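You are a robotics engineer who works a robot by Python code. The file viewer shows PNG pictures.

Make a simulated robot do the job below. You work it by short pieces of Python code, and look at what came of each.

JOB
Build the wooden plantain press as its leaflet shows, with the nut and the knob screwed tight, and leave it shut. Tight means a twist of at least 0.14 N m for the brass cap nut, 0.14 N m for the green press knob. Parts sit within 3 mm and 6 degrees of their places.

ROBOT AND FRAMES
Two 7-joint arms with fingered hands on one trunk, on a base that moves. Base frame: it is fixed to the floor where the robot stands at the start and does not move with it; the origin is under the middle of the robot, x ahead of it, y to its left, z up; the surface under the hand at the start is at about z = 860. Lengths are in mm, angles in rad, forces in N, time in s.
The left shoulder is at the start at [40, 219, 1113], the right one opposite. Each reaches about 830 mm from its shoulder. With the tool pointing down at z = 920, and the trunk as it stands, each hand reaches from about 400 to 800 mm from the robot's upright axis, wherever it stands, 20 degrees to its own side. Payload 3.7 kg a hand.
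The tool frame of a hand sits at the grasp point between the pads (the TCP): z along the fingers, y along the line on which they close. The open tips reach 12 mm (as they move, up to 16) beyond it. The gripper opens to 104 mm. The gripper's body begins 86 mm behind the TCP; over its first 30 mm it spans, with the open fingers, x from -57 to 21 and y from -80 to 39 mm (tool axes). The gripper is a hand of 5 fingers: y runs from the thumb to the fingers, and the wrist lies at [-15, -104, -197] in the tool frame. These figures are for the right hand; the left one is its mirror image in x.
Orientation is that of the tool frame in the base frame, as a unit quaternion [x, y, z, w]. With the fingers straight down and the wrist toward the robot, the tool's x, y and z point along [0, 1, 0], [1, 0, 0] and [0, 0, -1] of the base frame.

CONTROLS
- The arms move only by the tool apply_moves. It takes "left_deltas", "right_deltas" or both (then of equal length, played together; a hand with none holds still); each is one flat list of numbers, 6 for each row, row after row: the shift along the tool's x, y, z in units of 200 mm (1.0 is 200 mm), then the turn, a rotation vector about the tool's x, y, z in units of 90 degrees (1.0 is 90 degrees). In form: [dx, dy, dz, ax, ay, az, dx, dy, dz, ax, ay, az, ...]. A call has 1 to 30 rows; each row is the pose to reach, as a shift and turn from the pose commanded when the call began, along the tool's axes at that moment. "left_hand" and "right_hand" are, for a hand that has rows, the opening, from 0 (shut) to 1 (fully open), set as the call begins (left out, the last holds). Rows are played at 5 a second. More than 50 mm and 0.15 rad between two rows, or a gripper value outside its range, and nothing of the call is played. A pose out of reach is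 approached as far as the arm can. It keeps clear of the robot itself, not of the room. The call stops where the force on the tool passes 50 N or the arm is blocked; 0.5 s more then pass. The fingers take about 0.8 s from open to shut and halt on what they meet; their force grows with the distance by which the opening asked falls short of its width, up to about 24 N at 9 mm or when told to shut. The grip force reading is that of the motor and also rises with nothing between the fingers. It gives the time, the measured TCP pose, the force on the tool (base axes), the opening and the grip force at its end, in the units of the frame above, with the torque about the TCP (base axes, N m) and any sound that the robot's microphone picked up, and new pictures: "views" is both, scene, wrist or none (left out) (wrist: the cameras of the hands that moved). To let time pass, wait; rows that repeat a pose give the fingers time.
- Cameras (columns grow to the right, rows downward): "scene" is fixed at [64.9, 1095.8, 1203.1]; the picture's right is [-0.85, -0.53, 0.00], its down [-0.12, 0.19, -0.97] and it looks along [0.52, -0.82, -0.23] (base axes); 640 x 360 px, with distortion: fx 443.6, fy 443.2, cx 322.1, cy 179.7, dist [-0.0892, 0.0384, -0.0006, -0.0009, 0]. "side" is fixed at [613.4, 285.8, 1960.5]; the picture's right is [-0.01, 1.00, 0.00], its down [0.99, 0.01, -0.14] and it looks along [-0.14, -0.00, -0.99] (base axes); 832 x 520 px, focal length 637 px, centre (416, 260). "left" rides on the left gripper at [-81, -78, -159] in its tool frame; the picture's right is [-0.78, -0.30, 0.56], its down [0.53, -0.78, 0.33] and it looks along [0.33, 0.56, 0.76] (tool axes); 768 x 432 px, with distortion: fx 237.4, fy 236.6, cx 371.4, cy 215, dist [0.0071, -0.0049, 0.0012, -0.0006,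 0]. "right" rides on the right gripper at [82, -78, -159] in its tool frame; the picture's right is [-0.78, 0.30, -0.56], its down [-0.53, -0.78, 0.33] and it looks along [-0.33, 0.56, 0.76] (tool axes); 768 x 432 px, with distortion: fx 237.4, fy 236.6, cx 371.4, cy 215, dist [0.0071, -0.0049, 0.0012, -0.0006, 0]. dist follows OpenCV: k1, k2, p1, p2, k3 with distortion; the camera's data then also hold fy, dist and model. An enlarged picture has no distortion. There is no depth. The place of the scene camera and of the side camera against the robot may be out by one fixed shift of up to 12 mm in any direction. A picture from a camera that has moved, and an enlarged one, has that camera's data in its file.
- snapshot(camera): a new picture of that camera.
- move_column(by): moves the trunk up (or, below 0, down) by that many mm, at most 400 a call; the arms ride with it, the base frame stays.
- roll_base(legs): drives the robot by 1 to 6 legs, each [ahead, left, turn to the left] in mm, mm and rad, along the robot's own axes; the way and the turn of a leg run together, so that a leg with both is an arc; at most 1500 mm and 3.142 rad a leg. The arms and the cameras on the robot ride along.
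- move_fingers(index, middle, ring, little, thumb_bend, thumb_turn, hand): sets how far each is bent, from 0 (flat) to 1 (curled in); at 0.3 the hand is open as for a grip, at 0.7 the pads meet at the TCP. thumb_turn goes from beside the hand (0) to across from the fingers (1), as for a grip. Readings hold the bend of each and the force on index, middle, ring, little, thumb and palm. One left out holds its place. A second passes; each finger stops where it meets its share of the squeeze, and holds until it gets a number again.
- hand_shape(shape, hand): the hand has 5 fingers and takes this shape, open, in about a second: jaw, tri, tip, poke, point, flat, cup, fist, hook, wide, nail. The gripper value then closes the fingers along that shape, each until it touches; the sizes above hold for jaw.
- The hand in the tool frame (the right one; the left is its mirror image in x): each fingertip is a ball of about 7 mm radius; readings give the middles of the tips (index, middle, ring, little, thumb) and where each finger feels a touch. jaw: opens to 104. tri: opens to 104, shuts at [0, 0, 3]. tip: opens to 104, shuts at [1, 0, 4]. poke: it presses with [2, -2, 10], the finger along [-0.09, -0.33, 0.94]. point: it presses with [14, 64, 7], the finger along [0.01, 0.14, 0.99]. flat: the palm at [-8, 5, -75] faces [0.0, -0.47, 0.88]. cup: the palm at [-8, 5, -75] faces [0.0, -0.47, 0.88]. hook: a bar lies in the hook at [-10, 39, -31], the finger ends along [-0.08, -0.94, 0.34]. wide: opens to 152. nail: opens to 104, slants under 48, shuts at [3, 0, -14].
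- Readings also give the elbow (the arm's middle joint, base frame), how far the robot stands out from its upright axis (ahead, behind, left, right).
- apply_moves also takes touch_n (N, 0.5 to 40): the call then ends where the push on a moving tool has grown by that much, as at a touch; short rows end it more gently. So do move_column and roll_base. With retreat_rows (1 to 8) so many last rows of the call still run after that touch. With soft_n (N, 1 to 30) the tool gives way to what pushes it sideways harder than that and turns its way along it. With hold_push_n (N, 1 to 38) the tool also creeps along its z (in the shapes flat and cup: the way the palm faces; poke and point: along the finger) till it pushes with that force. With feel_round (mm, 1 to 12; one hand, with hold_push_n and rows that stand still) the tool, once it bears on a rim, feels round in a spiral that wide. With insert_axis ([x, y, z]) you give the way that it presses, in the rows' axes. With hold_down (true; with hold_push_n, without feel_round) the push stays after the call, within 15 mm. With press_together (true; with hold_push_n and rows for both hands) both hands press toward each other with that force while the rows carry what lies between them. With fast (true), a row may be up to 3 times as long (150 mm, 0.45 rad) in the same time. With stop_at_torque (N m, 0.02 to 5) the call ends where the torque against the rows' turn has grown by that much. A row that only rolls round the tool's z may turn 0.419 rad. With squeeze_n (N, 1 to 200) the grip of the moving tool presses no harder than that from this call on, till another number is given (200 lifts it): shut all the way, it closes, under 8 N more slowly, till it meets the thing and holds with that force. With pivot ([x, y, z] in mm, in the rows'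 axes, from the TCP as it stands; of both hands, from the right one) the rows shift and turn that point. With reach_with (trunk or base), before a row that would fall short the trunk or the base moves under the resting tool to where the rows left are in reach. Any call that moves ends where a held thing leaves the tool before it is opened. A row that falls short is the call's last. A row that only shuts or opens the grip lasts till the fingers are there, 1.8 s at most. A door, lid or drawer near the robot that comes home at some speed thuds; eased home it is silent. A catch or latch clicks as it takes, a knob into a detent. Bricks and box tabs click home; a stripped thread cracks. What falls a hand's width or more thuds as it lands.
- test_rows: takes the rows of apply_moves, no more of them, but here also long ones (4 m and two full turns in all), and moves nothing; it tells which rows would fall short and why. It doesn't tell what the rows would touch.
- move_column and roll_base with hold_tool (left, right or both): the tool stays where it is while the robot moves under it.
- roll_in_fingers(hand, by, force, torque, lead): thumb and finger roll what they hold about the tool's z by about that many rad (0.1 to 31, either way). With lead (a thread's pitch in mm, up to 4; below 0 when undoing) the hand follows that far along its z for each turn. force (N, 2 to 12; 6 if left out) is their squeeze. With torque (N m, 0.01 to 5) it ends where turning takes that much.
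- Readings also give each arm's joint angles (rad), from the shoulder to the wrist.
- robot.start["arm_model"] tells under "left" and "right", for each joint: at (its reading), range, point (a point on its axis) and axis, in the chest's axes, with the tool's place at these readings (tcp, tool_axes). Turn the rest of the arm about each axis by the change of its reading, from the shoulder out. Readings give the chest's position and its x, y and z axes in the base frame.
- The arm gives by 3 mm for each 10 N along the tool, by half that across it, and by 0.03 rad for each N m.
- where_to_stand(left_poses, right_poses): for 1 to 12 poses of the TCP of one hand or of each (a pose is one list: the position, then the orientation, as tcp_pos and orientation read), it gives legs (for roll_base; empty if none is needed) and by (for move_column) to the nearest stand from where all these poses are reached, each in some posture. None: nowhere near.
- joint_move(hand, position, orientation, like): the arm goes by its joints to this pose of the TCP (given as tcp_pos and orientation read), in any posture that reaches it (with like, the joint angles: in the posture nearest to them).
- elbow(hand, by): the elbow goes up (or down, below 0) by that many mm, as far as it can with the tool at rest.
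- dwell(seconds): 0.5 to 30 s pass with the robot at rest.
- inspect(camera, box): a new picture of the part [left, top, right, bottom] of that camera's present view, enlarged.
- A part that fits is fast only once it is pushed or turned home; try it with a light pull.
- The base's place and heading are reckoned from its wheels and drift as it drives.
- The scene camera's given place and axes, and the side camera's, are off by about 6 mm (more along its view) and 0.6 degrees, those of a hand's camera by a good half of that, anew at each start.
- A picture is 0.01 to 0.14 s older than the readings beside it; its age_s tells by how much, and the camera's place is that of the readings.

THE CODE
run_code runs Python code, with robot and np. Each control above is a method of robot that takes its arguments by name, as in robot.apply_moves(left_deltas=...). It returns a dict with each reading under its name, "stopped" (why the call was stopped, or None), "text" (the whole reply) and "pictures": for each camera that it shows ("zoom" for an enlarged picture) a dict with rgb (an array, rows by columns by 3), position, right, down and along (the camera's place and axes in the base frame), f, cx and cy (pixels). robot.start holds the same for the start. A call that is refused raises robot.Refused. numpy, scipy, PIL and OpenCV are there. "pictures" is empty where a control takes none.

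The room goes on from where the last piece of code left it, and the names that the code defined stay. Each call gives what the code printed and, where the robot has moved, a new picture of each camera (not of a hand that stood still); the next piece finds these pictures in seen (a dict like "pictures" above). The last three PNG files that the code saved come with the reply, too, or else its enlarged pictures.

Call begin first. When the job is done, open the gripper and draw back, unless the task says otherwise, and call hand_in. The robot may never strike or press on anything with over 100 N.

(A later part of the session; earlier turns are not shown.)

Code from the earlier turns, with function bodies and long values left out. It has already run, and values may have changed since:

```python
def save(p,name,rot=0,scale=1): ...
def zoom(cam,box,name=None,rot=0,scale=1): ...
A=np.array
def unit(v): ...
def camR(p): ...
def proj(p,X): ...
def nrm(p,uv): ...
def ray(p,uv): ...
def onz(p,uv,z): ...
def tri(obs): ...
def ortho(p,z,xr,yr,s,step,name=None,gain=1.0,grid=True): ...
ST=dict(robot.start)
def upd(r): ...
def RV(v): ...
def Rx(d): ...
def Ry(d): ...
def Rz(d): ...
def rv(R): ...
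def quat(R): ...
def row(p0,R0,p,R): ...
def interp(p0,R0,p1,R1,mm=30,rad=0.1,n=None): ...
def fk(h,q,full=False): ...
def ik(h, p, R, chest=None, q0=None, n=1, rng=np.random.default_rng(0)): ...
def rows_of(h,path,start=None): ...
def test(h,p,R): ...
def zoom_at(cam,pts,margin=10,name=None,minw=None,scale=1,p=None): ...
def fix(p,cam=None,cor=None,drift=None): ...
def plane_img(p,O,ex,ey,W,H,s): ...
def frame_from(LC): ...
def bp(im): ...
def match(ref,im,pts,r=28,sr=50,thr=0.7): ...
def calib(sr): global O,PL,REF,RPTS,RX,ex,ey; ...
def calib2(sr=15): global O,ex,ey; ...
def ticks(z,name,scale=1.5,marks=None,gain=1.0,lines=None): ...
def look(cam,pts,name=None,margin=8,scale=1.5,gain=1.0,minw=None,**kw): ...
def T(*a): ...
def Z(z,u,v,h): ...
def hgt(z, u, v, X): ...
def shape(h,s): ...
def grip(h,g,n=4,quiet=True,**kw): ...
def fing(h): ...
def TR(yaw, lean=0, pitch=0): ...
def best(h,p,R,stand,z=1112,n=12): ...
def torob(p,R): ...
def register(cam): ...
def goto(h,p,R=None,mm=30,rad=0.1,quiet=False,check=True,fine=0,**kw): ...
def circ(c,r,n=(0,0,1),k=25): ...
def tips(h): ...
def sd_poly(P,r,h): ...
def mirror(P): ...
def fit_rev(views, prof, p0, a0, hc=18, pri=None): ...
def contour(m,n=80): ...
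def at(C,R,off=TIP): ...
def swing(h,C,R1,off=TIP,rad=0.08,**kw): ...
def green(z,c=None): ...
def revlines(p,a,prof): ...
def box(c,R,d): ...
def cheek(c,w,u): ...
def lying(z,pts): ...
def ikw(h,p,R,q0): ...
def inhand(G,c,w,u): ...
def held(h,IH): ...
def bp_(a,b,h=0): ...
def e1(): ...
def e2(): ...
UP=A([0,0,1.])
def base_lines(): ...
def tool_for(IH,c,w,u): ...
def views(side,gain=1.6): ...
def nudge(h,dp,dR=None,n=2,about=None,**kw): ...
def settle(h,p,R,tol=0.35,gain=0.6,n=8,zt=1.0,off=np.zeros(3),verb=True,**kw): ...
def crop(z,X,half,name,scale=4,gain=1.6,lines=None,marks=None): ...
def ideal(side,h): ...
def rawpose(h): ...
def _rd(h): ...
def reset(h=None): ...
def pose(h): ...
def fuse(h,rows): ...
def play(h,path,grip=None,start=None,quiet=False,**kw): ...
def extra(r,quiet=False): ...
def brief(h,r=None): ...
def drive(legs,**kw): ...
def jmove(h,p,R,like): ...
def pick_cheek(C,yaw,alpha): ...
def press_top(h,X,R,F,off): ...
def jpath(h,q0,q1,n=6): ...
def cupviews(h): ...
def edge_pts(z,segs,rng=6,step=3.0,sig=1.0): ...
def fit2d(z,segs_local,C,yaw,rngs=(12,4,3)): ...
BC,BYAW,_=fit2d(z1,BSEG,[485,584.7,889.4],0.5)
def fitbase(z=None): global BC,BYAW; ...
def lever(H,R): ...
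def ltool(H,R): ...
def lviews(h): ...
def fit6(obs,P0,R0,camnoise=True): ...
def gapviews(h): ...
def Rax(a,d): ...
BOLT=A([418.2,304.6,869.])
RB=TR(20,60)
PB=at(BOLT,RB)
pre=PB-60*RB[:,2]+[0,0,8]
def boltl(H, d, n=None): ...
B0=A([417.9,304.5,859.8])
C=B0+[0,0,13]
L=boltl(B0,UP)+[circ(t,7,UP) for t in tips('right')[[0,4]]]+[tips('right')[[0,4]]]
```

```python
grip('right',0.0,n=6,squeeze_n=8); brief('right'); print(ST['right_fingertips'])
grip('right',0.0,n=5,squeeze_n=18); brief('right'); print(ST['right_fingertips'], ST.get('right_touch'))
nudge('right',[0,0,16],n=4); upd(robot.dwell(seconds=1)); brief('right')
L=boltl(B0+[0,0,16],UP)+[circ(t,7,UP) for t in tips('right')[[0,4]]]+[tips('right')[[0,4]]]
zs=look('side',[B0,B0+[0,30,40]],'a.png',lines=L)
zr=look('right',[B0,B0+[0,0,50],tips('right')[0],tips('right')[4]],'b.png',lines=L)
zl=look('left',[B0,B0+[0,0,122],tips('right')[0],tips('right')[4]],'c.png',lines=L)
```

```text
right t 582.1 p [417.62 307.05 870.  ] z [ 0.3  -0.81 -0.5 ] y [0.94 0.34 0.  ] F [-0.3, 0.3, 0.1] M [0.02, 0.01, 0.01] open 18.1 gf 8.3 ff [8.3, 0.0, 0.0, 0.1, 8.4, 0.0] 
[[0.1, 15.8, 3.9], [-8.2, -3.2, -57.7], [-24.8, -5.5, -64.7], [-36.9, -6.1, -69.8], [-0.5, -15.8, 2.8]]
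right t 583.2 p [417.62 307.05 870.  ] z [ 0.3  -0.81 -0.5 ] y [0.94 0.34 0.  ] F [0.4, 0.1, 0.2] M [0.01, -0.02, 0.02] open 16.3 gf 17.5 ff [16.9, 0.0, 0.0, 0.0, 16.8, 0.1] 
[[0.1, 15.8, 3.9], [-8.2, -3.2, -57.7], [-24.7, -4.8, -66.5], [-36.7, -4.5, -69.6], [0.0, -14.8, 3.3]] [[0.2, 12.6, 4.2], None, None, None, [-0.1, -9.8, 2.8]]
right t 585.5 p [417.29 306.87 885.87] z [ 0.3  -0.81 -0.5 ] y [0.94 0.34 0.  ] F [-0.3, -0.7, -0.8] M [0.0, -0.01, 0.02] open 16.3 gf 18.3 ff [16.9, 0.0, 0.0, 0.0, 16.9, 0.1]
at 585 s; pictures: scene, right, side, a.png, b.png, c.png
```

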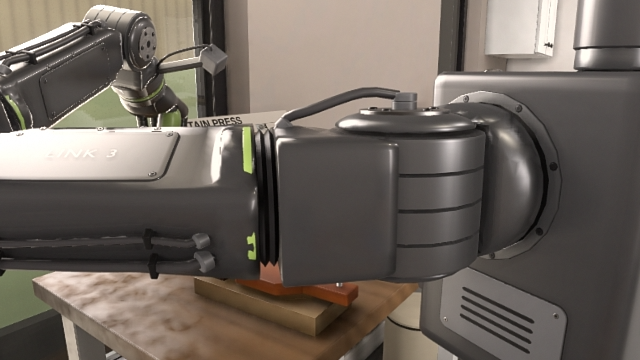

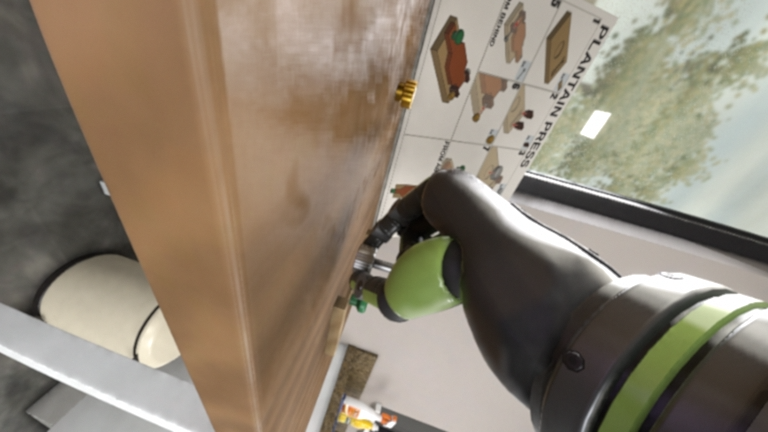

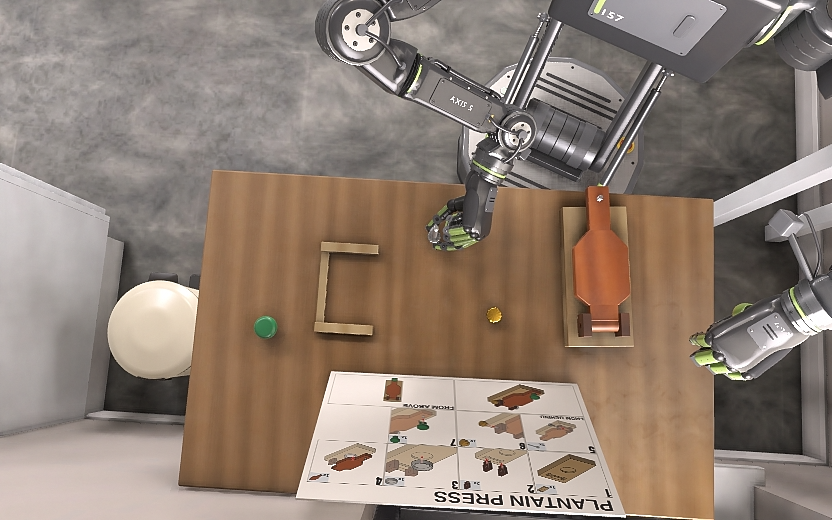

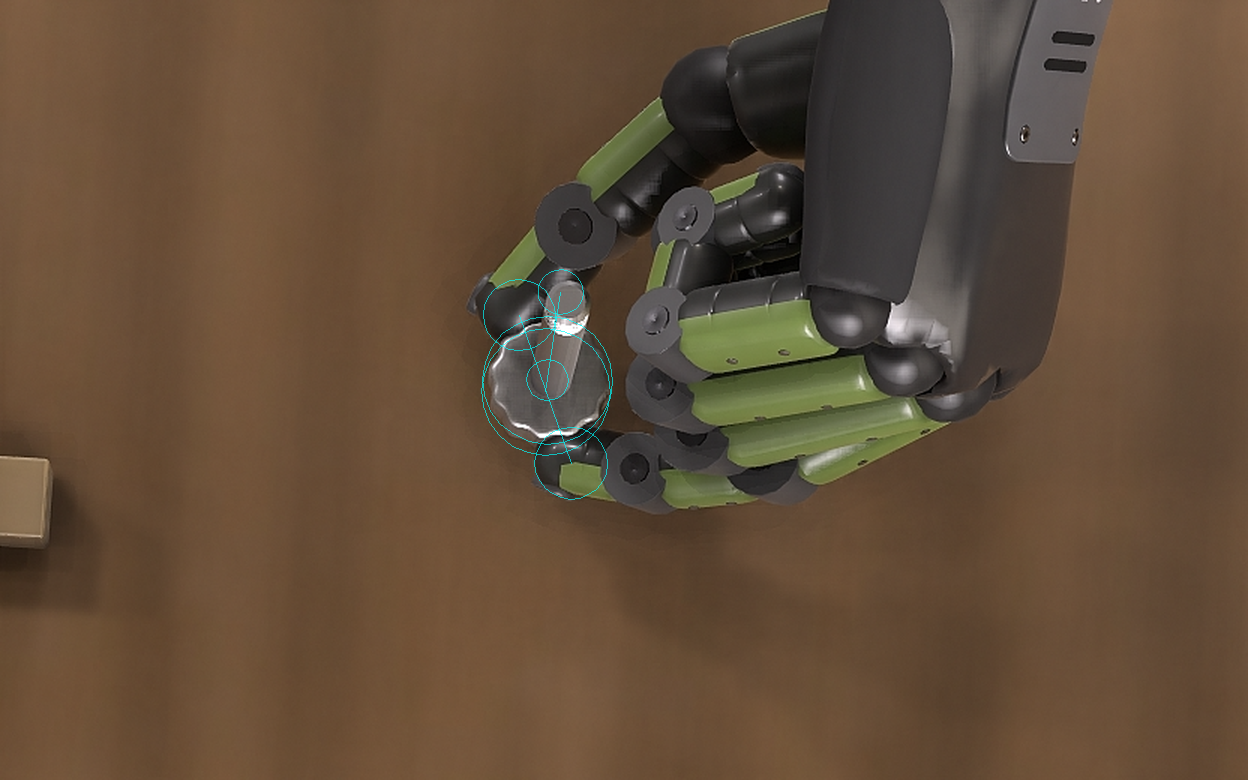

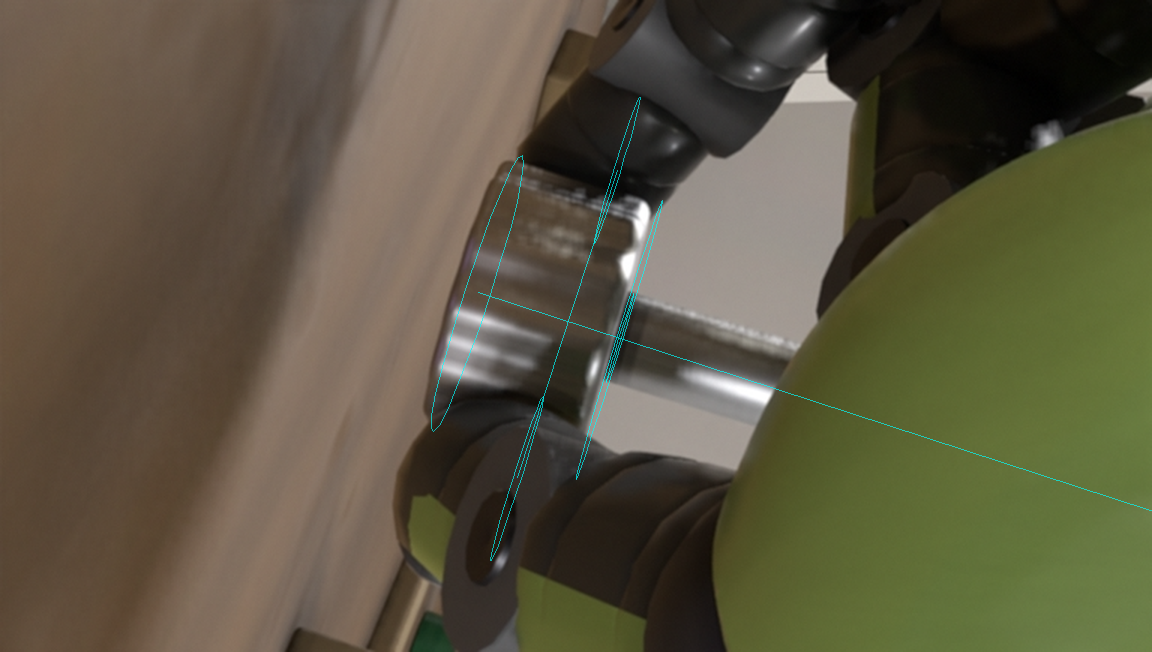

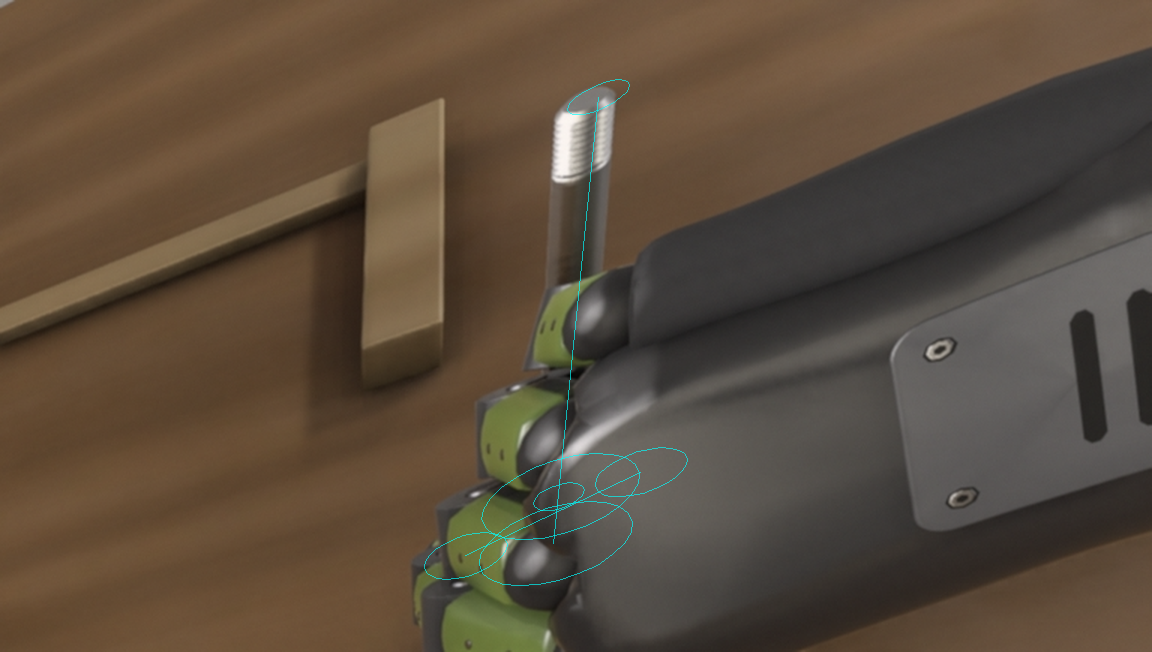

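```python
p,R=pose('right')
BH=R.T@(B0+[0,0,15.6]-p); BD=R.T@unit(A([0.021,0.010,1.]))
def bheld():
    p,R=pose('right'); return p+R@BH, R@BD
print(BH,BD)
goto('right',p+[0,0,80],R,quiet=True,mm=20)
swing('right',[470,400,1000],TR(-10,-30),rad=0.07); brief('right')
H,d=bheld(); print(H,d)
L=boltl(H,d)
zs=look('side',[H,H+102*d],'a.png',lines=L)
zl=look('left',[H,H+102*d],'b.png',lines=L)
```

```text
[ 7.83 -0.25  7.36] [-0.86  0.02 -0.5 ]
right t 592.4 p [ 469.8   398.5  1002.87] z [ 0.09  0.49 -0.87] y [ 0.98 -0.17  0.  ] F [0.6, 0.0, -1.3] M [0.01, -0.02, -0.01] open 15.4 gf 17.9 ff [17.9, 0.0, 0.1, 0.1, 17.8, 0.0] 
   >> right_touch: [[0.4, 11.9, 3.9], -, -, -, [0.7, -10.1, 3.0]]
   q [1.569, 0.805, -1.503, 1.902, 1.346, -0.857, 1.1] elbow [101.8, 134.6, 1148.5]
right t 592.4 p [ 469.8   398.5  1002.87] z [ 0.09  0.49 -0.87] y [ 0.98 -0.17  0.  ] F [0.6, 0.0, -1.3] M [0.01, -0.02, -0.01] open 15.4 gf 17.9 ff [17.9, 0.0, 0.1, 0.1, 17.8, 0.0] 
[ 471.38  408.84 1000.4 ] [-0.15 -0.99  0.01]
at 592 s; pictures: scene, right, side, a.png, b.png
```

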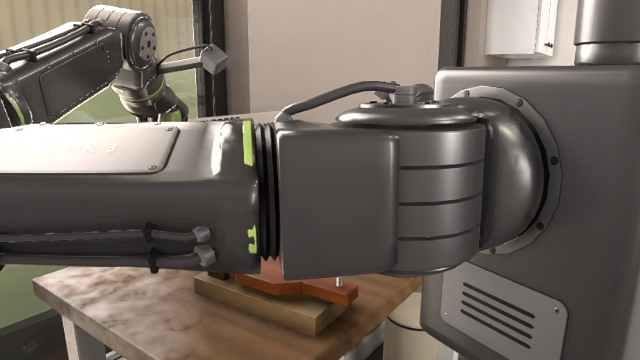

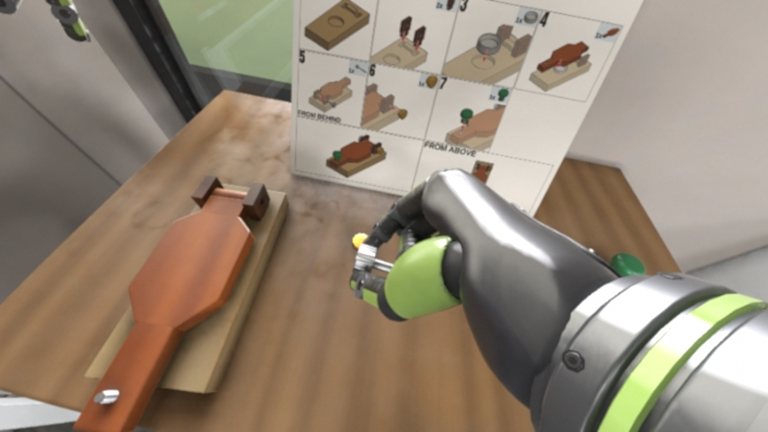

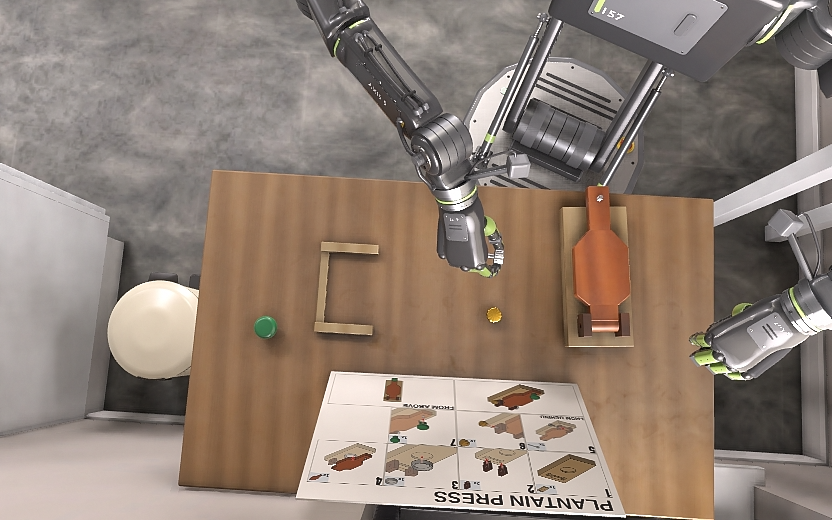

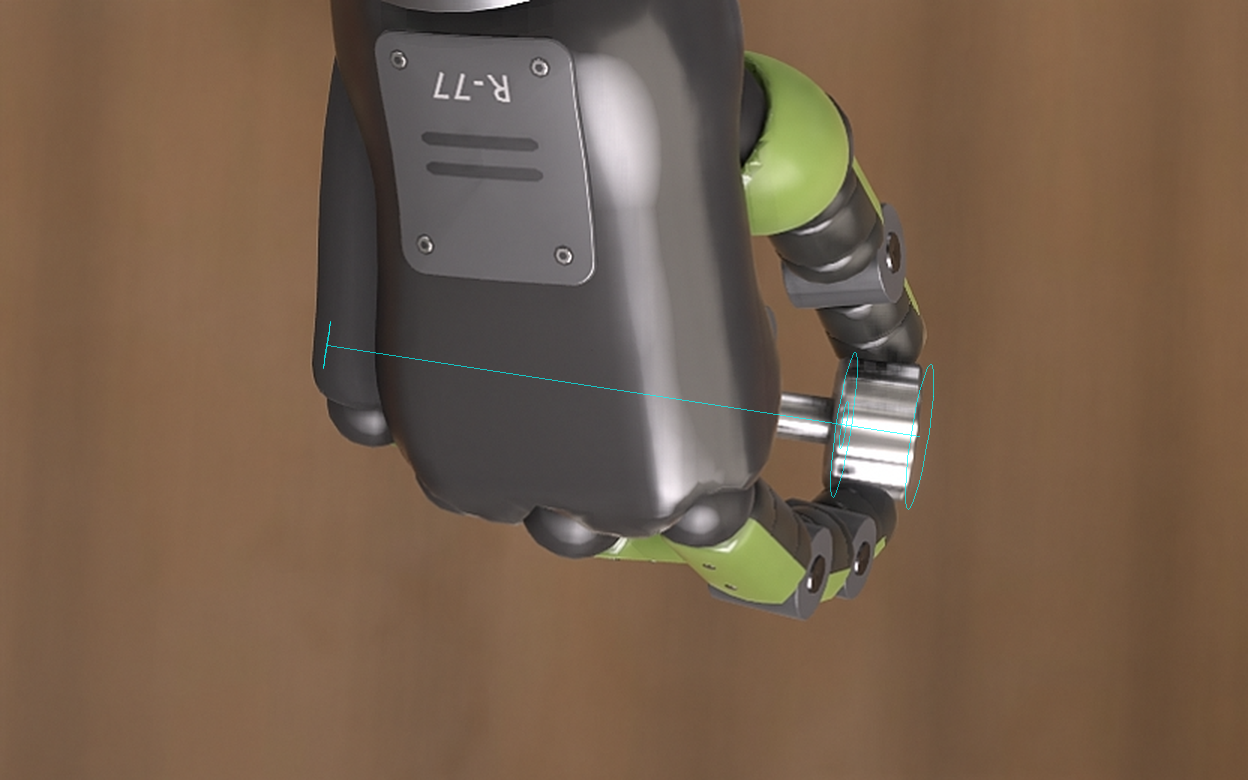

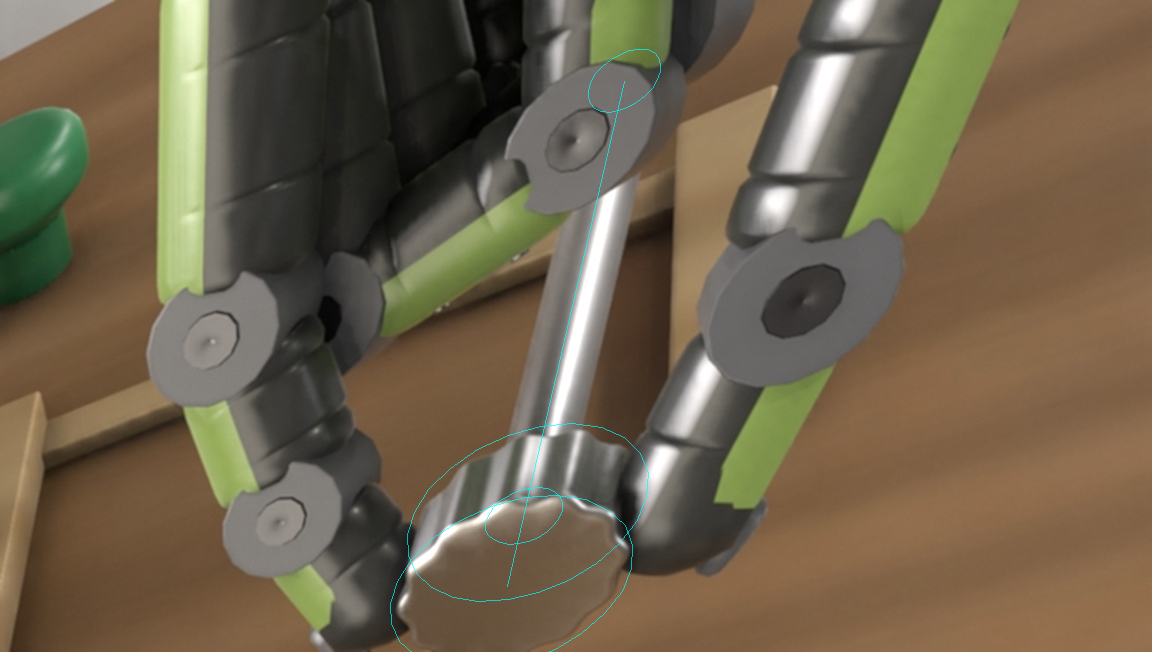

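```python
drive([[0,0,np.radians(24)]]); register('right'); register('left'); brief('right'); brief('left')
HOLE=bp_(85,38,18); print(HOLE)
CAML=A([-81,-78,-159.]); CAMR=A([82,-78,-159.])
for p,R in [([560,860,960],TR(-30,0,50)),([540,840,950],TR(-35,0,50)),([580,830,950],TR(-20,0,55)),([560,880,980],TR(-40,0,40))]:
    c=p+R@CAML; v=unit(HOLE-c); vt=R.T@v
    print(p,'cam',c.round(),'dir',v,'img',(vt@A([-.78,-.3,.56]))/(vt@A([.33,.56,.76]))*237+371,(vt@A([.53,-.78,.33]))/(vt@A([.33,.56,.76]))*237+215,'wrist',(p+R@[15,-104,-197]).round(),test('left',p,R)[:60]); ikw('left',p,R,ST['left_joint angles'])
```

```text
robot [33.6, 647.1, -0.025] None chest [37.2, 645.5, 1147.3]
   >> right_touch: [[0.0, 11.3, 3.4], -, -, -, [-0.1, -11.3, 2.8]]
register right 42 drift [6.74 7.01 6.75] view err [-0.03  0.15  0.22 -0.95  0.1  -0.18] rms 0.21
register left 21 drift [6.09 7.87 5.77] view err [ 0.01  0.23 -0.14  1.02  0.24  0.08] rms 0.21
right t 594.1 p [ 535.1   596.33 1002.7 ] z [-0.12  0.48 -0.87] y [ 0.97  0.24 -0.  ] F [0.3, -0.9, -0.1] M [0.01, 0.0, 0.01] open 15.3 gf 17.9 ff [17.0, 0.0, 0.1, 0.0, 17.0, 0.0] 
left t 594.1 p [ 544.61  890.69 1081.1 ] z [ 0.15 -0.09 -0.99] y [ 0.85 -0.51  0.17] F [1.2, 0.4, 0.9] M [0.01, 0.0, 0.0] open 0.0 gf 0.0 ff [0.0, 0.0, 0.0, 0.1, 0.1, 0.0] 
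[569.57 623.31 907.4 ]
[560, 860, 960] cam [ 371.  876. 1002.] dir [ 0.59 -0.75 -0.28] img 581.11618013258 157.159135462468 wrist [ 379.  982. 1007.] every row is in reach
left fingertips at the last pose, as n
ik 0.0001 [ 0.09  0.92 -0.22  2.07  0.84 -0.27  0.11] [ 125. 1111.  957.] 0.44
[540, 840, 950] cam [353. 872. 992.] dir [ 0.64 -0.73 -0.25] img 529.6110732735843 170.2956314234554 wrist [370. 977. 997.] every row is in reach
left fingertips at the last pose, as n
ik 0.0001 [ 1.04  1.32 -1.52  2.09  1.93  0.36 -0.67] [ 174. 1162. 1099.] 0.42
[580, 830, 950] cam [388. 814. 977.] dir [ 0.67 -0.7  -0.26] img 628.6108419768082 155.554265738406 wrist [377. 920. 978.] every row is in reach
left fingertips at the last pose, as n
ik 0.0007 [ 0.09  0.62 -0.25  2.08  0.15 -0.36  0.49] [ 129. 1042.  891.] 0.43
[560, 880, 980] cam [ 384.  922. 1052.] dir [ 0.49 -0.79 -0.38] img 542.1962852667922 153.87148641678752 wrist [ 412. 1024. 1064.] every row is in reach
left fingertips at the last pose, as n
ik 0.0002 [ 0.73  1.33 -0.9   1.96  1.9  -0.19 -0.57] [ 160. 1164. 1089.] 0.55
at 594 s; pictures: scene, right, left, side, 776_zoom.png, 778_zoom.png
```

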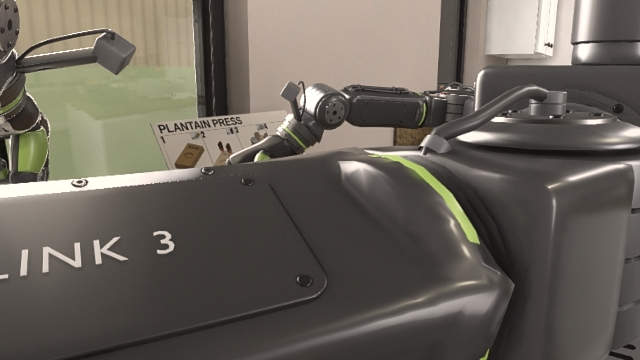

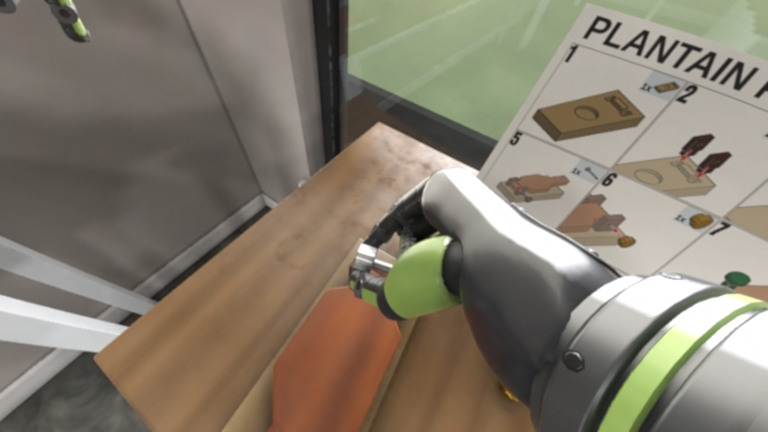

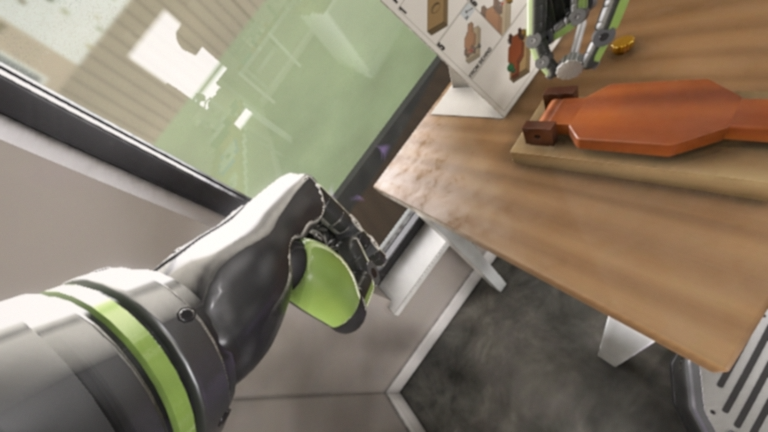

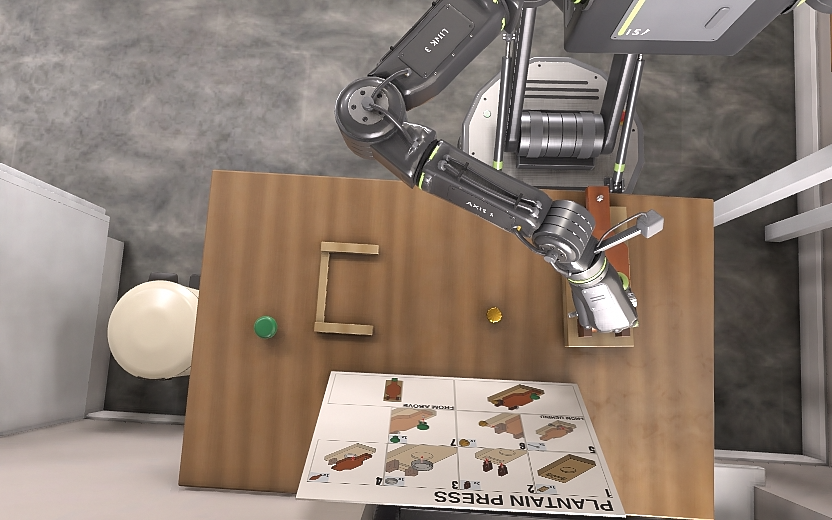

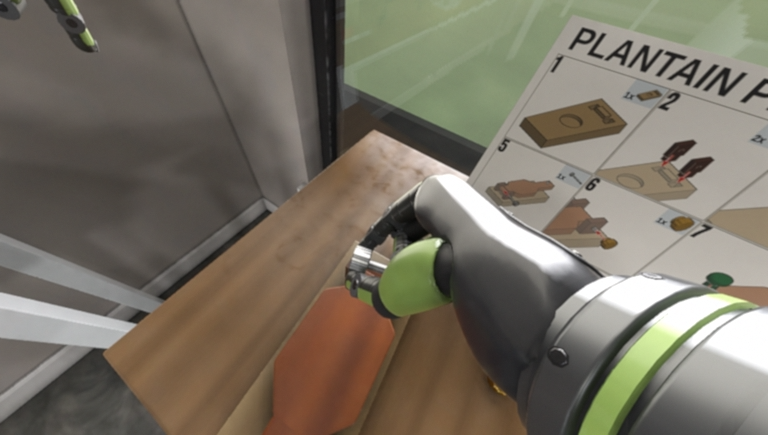

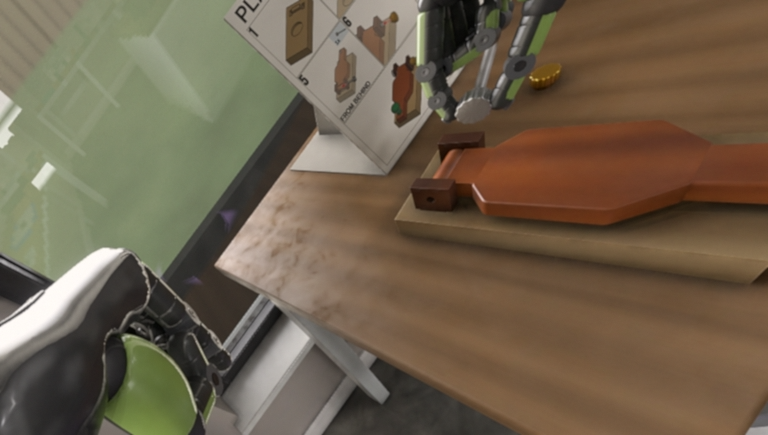

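```python
goto('left',[570,865,1020],TR(-28,0,22))
goto('left',[585,855,960],TR(-27,0,36))
def btool(tip,d,roll=0):
    # tool pose that puts the held bolt's tip at 'tip' with direction d (smallest turn from the nominal lean)
    R0=Rax(e2(),roll)@TR(BYAW,-30); d0=R0@BD; w=np.cross(d0,d); R=RV(w)@R0
    return A(tip,float)-R@(BH+102*BD),R
p,R=btool(bp_(85,38+15,18),-e2()); print(p,R[:,2],test('right',p,R))
goto('right',p+[0,0,70],R)
goto('right',p,R,mm=15,touch_n=3)
def bviews(hole=None):
    H,d=bheld(); hole=bp_(85,38,18) if hole is None else hole
    L=boltl(H,d)+[circ(bp_(85,38,18),4.55,e2()),A([bp_(85,-60,18),bp_(85,150,18)])]+ideal(1,0)[:2]
    zs=look('side',[hole,H],'a.png',lines=L,gain=1.3)
    zl=look('left',[hole+[0,-20,-20],hole+[0,30,20]],'b.png',lines=L,gain=1.5)
    zl2=look('left',[hole+[0,-20,-20],H+[0,10,10]],'c.png',lines=L,gain=1.3)
    return zs,zl,zl2
zs,zl,zl2=bviews()
```

```text
left t 595.2 p [ 569.93  865.07 1019.45] z [ 0.33 -0.18 -0.93] y [ 0.82 -0.43  0.38] F [1.0, 0.2, 0.1] M [-0.02, 0.03, 0.04] open 0.0 gf 0.0 ff [0.0, 0.0, 0.0, 0.0, 0.0, 0.0] 
   err [-0.07  0.07 -0.55] 0.1 q [1.307, 1.206, -1.203, 2.042, 1.107, -0.764, 0.504] elbow [217.8, 1151.0, 1118.6]
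left t 597.0 p [585.04 854.24 959.7 ] z [ 0.52 -0.27 -0.81] y [ 0.72 -0.37  0.59] F [-0.4, -1.0, 0.7] M [0.03, 0.01, -0.01] open 0.0 gf 0.0 ff [0.0, 0.0, 0.0, 0.0, 0.0, 0.0] 
   err [ 0.04 -0.76 -0.3 ] 0.08 q [0.902, 1.192, -1.089, 2.047, 0.415, -0.435, 0.941] elbow [196.6, 1151.1, 1076.2]
[568.33 729.83 909.82] [ 0.01  0.5  -0.86] every row is in reach
right fingertips at the last pose, as now bent (base frame): [[584.0, 722.0, 907.0], [564.0, 683.0, 956.0], [563.0, 664.0, 954.0], [562.0, 651.0, 952.0], [553.0, 721.0, 907.0]]
right t 598.5 p [568.68 730.78 979.86] z [ 0.01  0.5  -0.86] y [ 1.   -0.01  0.  ] F [-1.0, 0.0, -0.9] M [-0.04, -0.02, -0.01] open 15.3 gf 17.7 ff [16.9, 0.0, 0.0, 0.0, 17.0, 0.0] 
   err [0.35 0.95 0.04] 0.14 q [1.527, 0.353, -1.529, 1.717, 0.911, -1.045, 1.7] elbow [370.4, 327.7, 1135.1]
right t 602.5 p [568.8  729.9  910.01] z [ 0.01  0.5  -0.86] y [ 1.   -0.01  0.  ] F [-0.4, 0.2, -0.2] M [0.0, -0.01, -0.02] open 15.4 gf 17.7 ff [17.0, 0.1, 0.0, 0.0, 17.1, 0.1] 
   err [0.47 0.07 0.19] 0.12 q [1.389, 0.351, -1.588, 1.689, 0.742, -0.962, 1.745] elbow [365.0, 327.3, 1094.0]
at 602 s; pictures: scene, right, left, side, a.png, b.png, c.png
```

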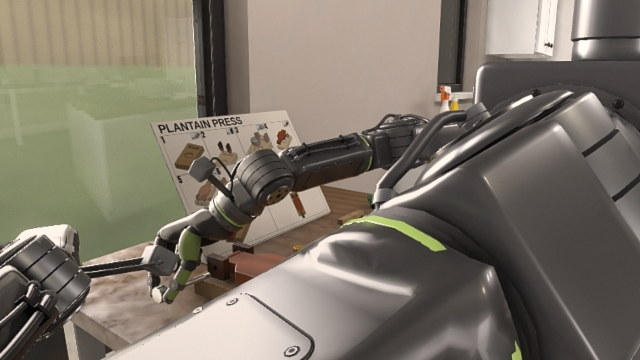

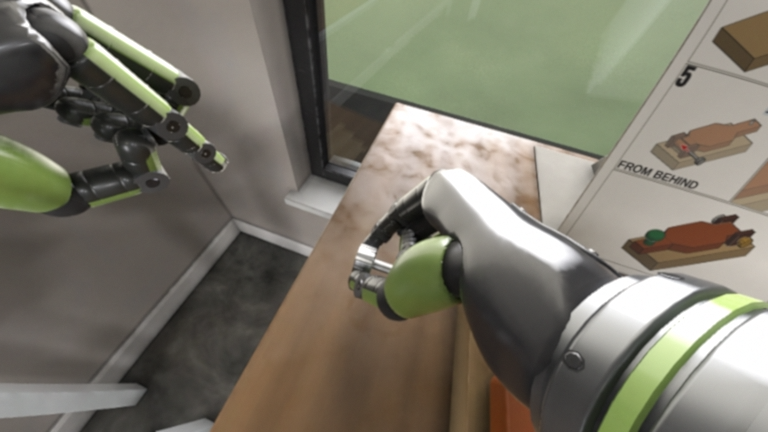

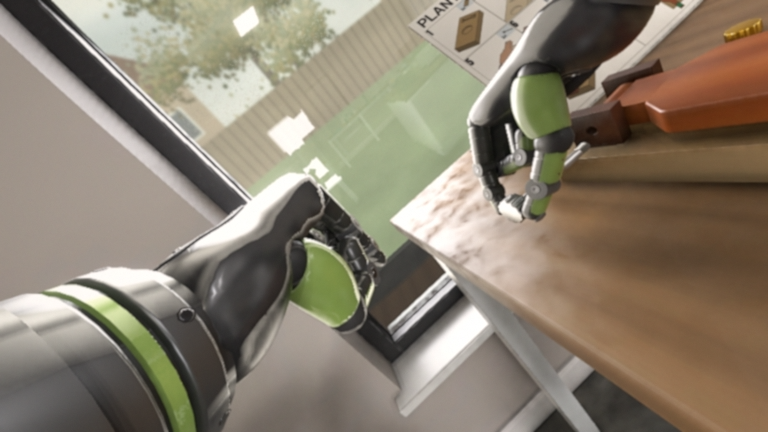

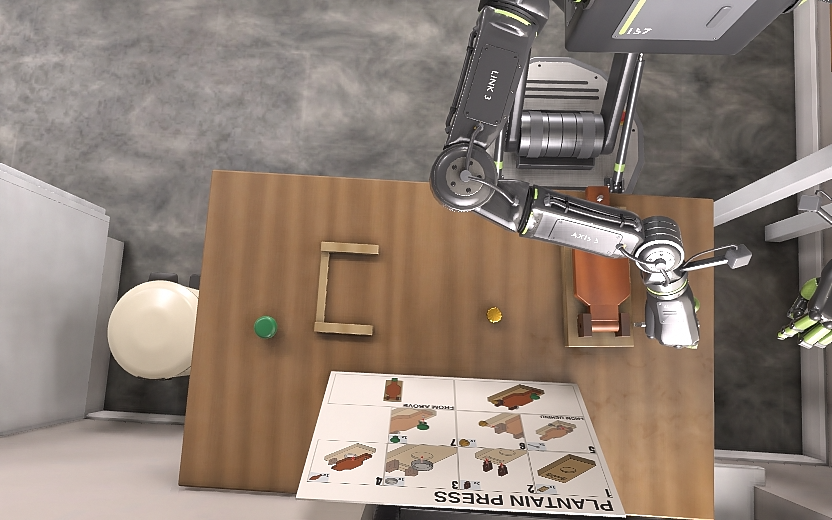

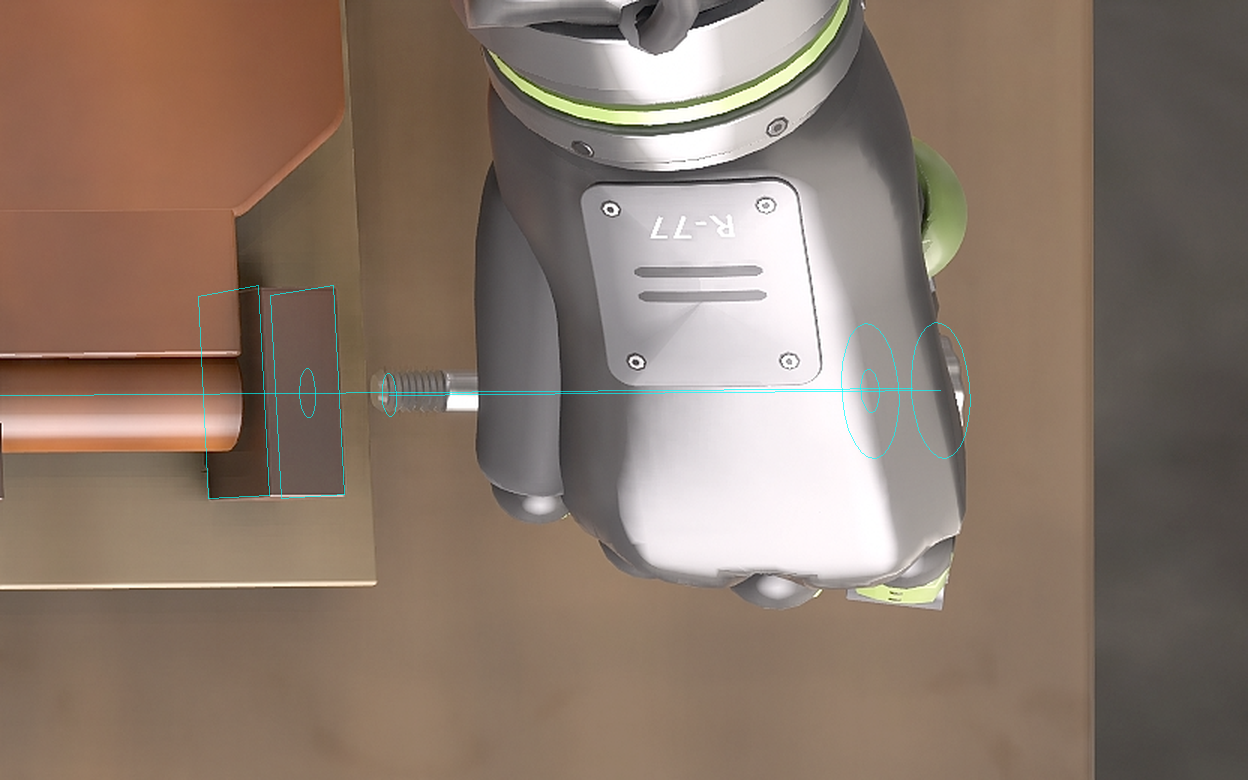

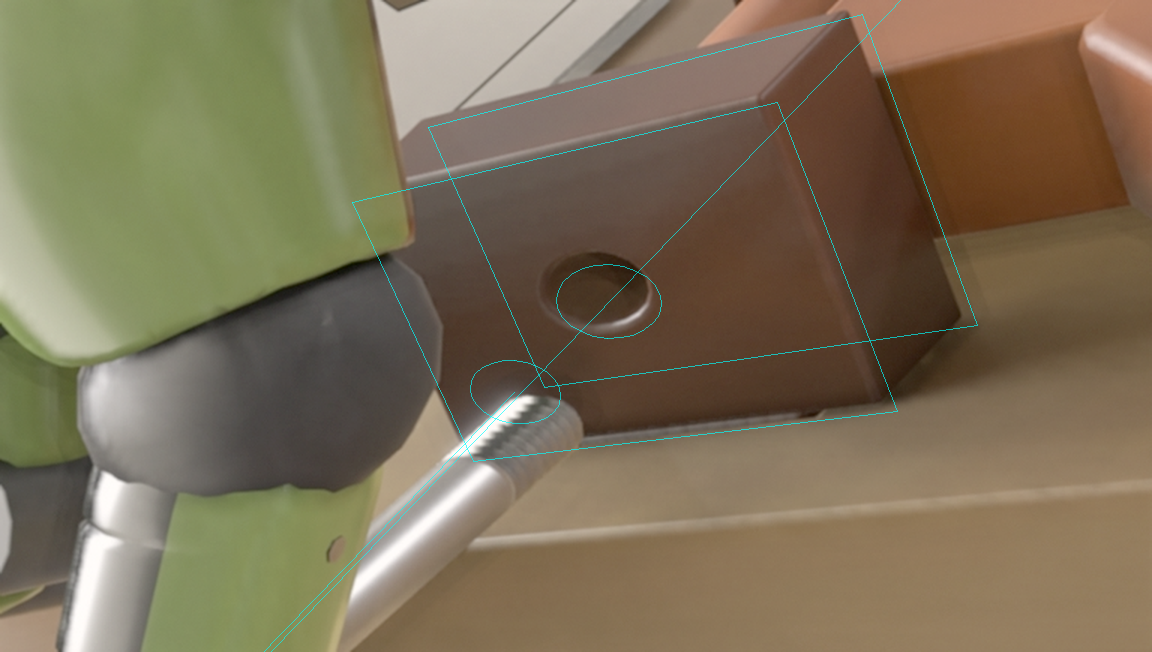

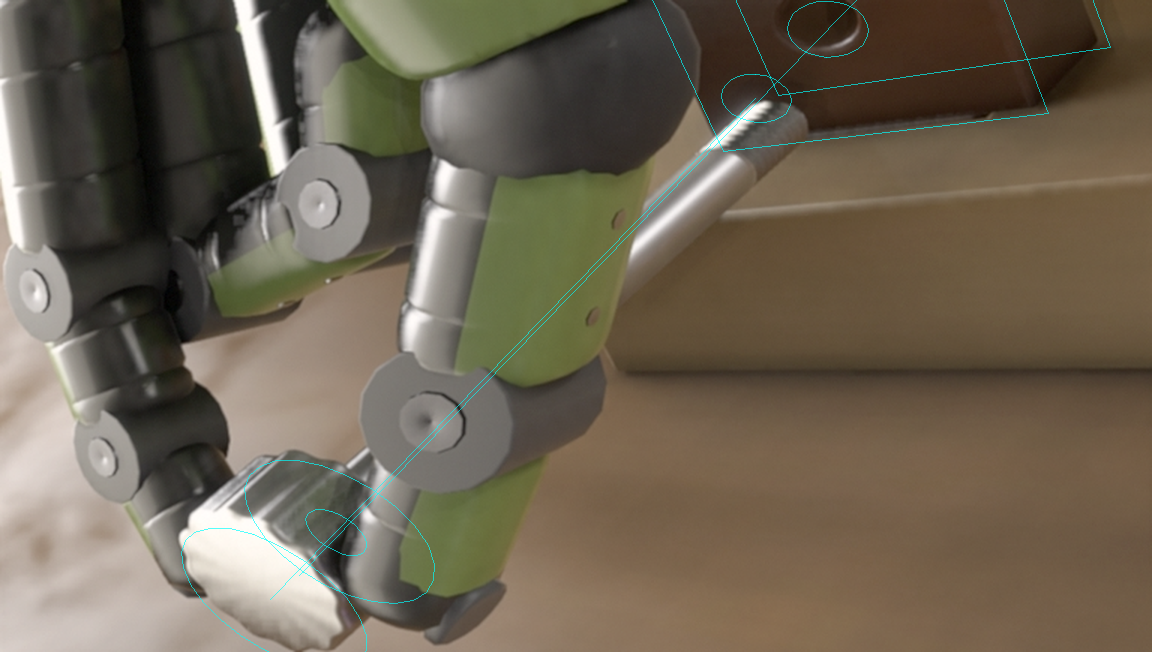

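```python
tipm=bheld()[0]+102*bheld()[1]
def tipviews(names=('a.png','b.png','c.png'),lines=True,c=None):
    H,d=bheld(); t=H+102*d; hole=bp_(85,38,18); c=(t+hole)/2 if c is None else c
    L=(boltl(H,d)+[circ(hole,4.55,e2()),A([bp_(85,-60,18),bp_(85,150,18)])]+ideal(1,0)[:2]) if lines else None
    zs=crop(look('side',[c]),c,80,names[0],5,gain=1.4,lines=L)
    zl=look('left',[hole+[0,-20,-20],hole+[0,30,20]],names[1],lines=L,gain=1.5)
    zc=crop(look('scene',[c]),c,130,names[2],3.2,gain=1.8,lines=L)
    return zs,zl,zc
z0=look('right',[pose('right')[0]],'r0.png')
upd(robot.dwell(seconds=8)); brief('right')
z1=look('right',[pose('right')[0]],'r1.png')
zs,zl,zc=tipviews()
```

```text
right t 610.5 p [568.8  729.9  910.01] z [ 0.01  0.5  -0.86] y [ 1.   -0.01  0.  ] F [0.7, -0.1, -0.2] M [0.02, -0.01, -0.02] open 15.4 gf 18.8 ff [17.4, 0.0, 0.0, 0.0, 17.4, 0.0]
at 610 s; pictures: scene, side, a.png, b.png, c.png
```

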